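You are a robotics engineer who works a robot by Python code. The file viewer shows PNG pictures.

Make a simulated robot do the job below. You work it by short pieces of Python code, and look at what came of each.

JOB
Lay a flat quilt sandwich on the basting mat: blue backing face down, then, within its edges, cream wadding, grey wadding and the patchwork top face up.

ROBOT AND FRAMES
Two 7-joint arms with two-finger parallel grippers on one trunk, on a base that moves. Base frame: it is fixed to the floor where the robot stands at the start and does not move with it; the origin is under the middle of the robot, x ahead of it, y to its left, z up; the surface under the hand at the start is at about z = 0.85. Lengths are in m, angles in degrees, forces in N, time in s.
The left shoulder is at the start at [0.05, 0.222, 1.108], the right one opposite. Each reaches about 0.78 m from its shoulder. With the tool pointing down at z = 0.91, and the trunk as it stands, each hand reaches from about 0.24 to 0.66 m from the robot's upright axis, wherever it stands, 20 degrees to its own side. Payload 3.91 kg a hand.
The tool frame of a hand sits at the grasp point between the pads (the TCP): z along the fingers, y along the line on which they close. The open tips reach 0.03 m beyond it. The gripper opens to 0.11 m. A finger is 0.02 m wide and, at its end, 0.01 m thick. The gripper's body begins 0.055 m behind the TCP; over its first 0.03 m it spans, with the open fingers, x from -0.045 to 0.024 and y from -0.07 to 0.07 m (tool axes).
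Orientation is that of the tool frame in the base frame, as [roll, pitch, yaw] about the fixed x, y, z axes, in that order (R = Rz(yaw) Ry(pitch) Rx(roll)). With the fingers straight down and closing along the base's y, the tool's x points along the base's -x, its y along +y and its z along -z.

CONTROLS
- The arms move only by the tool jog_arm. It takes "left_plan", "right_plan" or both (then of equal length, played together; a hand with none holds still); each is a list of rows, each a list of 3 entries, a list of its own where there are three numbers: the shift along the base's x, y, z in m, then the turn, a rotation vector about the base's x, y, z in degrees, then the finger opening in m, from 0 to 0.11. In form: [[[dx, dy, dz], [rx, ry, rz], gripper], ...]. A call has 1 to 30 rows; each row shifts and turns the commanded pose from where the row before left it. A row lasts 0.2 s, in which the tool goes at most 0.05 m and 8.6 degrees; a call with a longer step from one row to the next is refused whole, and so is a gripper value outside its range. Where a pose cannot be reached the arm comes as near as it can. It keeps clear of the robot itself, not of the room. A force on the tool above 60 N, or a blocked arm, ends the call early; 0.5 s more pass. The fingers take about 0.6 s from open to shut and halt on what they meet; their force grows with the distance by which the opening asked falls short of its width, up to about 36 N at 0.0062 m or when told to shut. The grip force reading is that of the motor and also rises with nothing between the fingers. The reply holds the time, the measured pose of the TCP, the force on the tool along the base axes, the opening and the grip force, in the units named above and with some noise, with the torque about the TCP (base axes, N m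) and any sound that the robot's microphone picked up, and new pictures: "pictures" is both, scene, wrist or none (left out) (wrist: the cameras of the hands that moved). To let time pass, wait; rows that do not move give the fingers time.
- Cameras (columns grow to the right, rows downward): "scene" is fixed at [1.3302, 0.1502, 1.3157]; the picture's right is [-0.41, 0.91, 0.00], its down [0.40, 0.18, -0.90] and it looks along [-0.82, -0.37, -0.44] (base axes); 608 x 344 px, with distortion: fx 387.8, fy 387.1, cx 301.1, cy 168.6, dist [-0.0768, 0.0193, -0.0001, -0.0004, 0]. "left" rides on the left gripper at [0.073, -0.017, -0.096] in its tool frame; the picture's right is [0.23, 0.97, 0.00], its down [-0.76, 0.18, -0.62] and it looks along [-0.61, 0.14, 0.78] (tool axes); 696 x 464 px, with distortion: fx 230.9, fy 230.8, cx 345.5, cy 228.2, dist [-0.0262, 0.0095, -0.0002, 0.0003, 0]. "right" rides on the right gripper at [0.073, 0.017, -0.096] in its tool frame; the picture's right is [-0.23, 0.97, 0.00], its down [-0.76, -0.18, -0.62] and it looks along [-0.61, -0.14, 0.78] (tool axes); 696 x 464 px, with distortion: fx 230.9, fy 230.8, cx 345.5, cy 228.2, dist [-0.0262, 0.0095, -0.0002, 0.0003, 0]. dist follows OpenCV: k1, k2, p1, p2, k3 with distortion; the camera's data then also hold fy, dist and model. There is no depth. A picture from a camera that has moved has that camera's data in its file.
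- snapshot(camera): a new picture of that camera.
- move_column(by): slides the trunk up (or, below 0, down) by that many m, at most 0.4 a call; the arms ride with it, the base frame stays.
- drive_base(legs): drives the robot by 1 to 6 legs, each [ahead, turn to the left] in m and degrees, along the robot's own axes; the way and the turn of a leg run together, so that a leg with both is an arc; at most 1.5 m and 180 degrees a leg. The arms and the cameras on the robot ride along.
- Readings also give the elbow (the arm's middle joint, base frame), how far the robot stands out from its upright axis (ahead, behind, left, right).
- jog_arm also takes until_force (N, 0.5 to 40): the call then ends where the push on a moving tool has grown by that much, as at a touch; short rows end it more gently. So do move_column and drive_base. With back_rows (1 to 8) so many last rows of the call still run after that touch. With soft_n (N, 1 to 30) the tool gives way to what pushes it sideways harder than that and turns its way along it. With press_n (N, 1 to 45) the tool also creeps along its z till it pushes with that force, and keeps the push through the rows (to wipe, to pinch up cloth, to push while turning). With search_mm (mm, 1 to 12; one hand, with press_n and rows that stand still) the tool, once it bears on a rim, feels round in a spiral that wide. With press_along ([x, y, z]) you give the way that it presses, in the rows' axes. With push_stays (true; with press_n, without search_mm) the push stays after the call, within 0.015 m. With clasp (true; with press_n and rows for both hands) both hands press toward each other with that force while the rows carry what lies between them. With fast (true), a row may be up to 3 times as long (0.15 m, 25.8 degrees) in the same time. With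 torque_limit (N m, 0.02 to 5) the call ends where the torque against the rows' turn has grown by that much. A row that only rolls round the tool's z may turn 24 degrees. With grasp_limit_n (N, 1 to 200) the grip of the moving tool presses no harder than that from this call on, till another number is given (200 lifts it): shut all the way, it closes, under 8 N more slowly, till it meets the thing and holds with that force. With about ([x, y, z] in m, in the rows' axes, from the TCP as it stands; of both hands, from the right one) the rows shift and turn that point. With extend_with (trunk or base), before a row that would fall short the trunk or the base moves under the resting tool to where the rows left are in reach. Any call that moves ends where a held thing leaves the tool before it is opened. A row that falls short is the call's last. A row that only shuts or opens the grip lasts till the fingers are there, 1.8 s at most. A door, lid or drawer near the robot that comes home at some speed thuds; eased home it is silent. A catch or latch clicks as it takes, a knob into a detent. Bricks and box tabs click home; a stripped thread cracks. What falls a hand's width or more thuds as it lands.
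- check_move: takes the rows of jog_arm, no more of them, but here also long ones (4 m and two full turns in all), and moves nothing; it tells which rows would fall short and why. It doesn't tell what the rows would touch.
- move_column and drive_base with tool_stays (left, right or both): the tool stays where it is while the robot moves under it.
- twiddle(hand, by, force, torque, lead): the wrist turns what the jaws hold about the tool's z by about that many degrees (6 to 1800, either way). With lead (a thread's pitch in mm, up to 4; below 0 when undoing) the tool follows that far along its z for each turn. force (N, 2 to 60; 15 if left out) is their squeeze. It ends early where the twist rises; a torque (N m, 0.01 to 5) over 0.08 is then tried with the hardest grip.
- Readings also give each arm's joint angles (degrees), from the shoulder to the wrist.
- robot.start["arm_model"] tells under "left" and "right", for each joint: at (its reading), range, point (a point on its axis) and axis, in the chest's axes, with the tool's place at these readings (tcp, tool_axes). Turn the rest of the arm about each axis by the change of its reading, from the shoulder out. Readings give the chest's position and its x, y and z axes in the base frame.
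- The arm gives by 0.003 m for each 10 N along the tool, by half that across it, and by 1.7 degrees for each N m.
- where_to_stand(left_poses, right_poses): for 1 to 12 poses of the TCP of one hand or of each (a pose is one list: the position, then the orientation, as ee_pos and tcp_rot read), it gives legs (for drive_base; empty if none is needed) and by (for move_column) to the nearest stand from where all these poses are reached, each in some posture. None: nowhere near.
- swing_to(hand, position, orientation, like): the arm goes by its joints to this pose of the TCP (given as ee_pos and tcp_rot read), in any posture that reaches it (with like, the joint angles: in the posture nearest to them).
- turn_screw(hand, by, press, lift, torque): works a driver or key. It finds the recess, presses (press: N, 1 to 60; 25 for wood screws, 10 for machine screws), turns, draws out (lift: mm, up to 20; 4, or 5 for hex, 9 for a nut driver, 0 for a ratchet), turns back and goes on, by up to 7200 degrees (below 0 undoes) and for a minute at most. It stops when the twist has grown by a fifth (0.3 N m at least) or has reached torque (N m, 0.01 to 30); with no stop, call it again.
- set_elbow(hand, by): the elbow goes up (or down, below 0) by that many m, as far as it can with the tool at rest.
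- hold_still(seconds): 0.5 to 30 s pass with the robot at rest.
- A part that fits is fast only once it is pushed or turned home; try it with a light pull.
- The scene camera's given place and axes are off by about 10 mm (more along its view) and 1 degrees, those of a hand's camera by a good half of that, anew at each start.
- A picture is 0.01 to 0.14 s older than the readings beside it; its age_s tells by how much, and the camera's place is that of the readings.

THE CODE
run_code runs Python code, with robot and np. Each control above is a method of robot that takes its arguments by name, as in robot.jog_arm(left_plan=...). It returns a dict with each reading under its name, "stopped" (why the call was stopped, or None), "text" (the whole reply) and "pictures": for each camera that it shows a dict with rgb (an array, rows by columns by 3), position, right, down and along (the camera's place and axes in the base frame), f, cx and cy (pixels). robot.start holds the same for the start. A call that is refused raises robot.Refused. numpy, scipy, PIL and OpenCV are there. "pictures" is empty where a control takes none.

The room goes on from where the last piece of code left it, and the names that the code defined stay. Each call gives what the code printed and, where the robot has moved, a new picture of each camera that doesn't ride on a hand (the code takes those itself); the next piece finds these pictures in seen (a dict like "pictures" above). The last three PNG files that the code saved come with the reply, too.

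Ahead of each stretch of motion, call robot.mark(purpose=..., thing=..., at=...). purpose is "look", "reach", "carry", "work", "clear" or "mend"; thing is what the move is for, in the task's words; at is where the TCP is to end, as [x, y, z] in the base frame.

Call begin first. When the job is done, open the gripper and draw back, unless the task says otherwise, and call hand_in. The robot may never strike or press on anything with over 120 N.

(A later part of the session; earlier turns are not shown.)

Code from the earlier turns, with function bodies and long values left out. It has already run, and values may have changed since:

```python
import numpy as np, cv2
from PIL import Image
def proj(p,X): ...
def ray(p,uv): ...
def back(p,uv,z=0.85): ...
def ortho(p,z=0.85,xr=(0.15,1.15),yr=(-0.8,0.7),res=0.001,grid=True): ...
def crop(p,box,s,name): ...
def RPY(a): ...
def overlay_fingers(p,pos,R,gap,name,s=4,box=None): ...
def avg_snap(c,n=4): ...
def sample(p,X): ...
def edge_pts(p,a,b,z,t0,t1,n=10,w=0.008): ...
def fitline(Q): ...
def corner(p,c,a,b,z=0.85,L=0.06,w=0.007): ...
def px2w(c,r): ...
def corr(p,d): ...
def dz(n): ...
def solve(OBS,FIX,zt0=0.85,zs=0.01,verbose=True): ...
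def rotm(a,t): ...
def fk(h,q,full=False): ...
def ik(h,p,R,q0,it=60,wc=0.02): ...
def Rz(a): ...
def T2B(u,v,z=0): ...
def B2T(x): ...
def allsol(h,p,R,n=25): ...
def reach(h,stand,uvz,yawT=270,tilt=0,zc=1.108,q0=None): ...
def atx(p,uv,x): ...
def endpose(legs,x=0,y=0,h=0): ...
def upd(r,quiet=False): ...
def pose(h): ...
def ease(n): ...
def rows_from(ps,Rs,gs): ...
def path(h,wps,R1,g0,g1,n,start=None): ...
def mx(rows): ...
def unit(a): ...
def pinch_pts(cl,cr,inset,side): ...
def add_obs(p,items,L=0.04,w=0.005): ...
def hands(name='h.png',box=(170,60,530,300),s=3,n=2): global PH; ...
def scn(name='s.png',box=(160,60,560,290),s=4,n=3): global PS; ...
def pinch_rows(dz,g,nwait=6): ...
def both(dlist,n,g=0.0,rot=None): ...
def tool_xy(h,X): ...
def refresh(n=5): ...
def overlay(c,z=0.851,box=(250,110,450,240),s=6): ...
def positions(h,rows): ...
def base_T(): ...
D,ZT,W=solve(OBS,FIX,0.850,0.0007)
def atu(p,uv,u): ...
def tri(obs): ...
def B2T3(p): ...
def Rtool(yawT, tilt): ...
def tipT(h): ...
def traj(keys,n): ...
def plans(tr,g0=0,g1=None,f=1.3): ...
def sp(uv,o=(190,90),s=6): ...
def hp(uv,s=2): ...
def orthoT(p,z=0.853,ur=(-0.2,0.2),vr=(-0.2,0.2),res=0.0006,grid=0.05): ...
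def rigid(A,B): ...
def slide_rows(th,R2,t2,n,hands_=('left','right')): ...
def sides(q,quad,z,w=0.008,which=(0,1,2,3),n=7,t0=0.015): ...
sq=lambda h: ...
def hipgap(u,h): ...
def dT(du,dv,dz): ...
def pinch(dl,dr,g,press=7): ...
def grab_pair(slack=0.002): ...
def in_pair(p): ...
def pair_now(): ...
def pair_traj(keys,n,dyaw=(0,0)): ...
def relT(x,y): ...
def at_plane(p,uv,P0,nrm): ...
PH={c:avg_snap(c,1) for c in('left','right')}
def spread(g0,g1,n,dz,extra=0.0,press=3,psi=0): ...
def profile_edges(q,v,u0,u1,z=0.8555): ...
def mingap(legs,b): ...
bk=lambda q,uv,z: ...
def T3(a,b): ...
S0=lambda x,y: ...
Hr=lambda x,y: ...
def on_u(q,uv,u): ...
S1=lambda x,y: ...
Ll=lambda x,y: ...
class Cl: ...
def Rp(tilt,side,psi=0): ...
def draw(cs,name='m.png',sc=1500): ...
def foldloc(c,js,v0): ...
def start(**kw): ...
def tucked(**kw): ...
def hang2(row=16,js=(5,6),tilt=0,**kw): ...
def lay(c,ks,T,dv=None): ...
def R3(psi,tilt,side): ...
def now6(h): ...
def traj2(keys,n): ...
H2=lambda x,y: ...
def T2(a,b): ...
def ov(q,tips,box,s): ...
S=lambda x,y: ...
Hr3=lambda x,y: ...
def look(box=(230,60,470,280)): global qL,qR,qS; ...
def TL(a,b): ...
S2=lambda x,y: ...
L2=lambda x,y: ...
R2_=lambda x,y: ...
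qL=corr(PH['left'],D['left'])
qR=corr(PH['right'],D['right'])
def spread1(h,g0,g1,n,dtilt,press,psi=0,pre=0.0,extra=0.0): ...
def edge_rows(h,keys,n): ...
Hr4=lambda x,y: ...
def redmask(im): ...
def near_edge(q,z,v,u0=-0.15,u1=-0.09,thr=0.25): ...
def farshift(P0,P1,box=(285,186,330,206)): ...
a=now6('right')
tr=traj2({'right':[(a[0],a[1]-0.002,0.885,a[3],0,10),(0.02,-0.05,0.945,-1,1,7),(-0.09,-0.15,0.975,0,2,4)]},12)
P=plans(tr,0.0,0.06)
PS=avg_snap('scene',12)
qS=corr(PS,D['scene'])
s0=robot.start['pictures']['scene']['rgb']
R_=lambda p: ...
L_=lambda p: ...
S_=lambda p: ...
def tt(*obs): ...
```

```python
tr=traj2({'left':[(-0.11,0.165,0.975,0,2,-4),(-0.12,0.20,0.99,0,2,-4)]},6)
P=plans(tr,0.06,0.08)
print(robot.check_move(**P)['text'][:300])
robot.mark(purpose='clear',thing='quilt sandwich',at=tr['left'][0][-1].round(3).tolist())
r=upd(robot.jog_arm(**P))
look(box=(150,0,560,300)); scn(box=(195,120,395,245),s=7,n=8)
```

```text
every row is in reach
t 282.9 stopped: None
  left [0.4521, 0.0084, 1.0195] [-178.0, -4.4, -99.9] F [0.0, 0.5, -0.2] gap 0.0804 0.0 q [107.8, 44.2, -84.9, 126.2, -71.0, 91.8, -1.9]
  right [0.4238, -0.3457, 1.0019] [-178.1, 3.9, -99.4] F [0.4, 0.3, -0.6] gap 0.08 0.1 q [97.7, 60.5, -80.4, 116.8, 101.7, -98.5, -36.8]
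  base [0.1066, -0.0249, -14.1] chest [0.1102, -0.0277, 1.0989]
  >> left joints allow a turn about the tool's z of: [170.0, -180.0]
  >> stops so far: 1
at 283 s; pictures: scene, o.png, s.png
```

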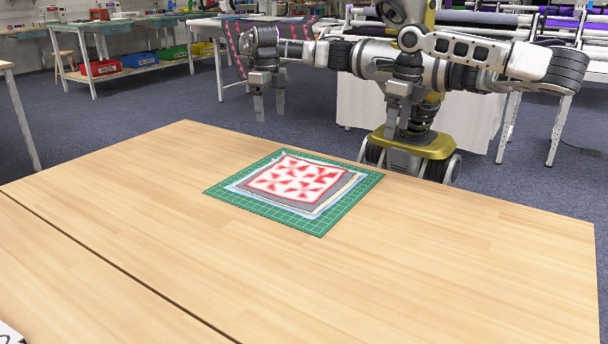

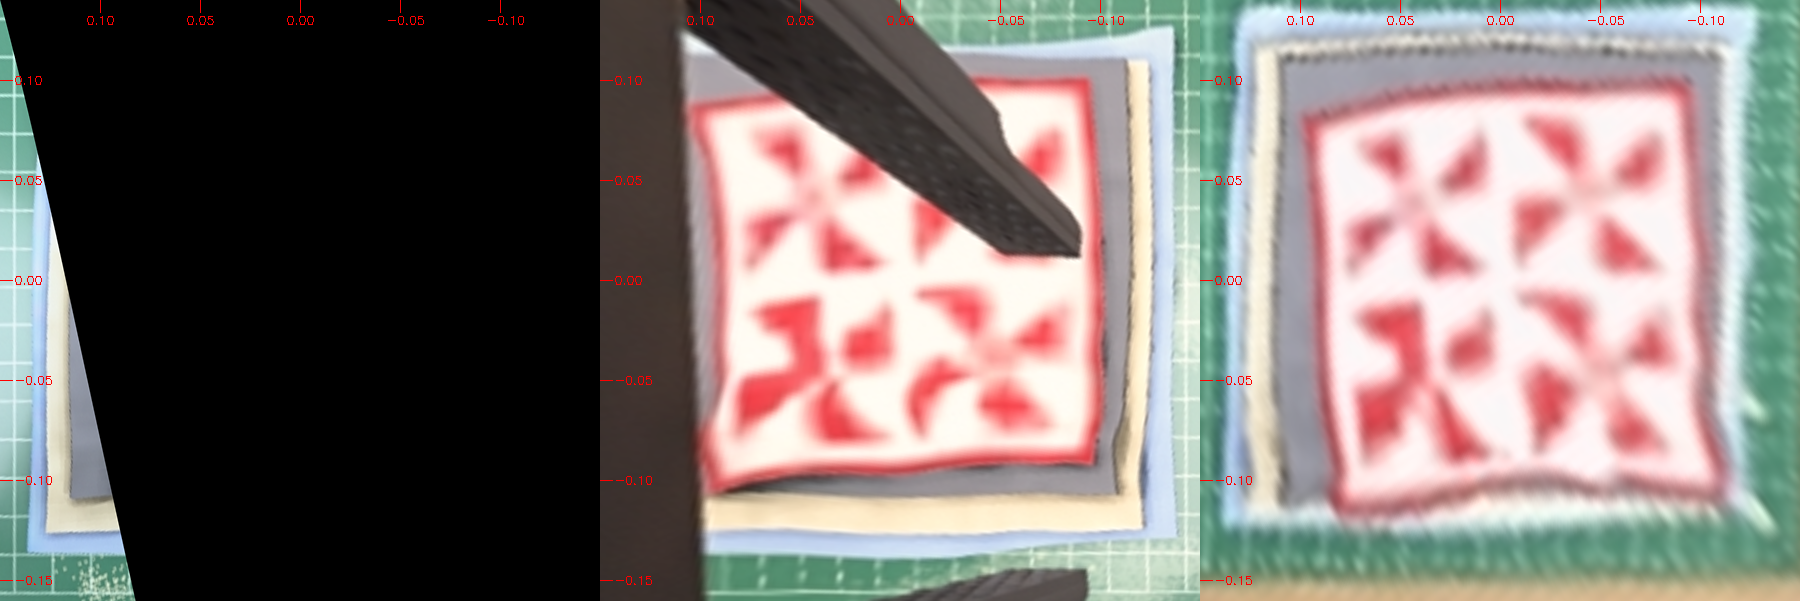

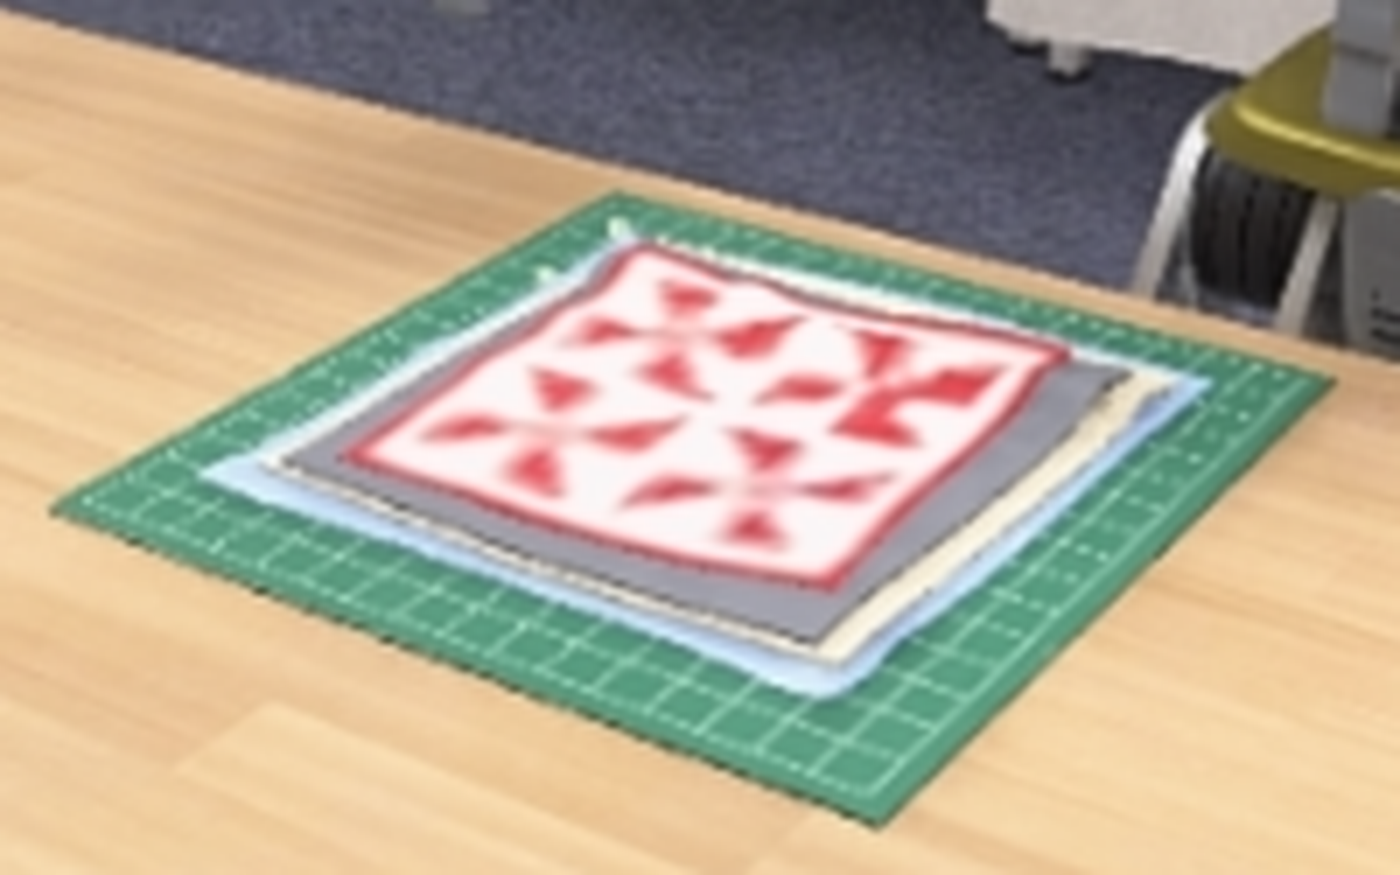

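Request:
hand_in()

```text
Handed in.
```

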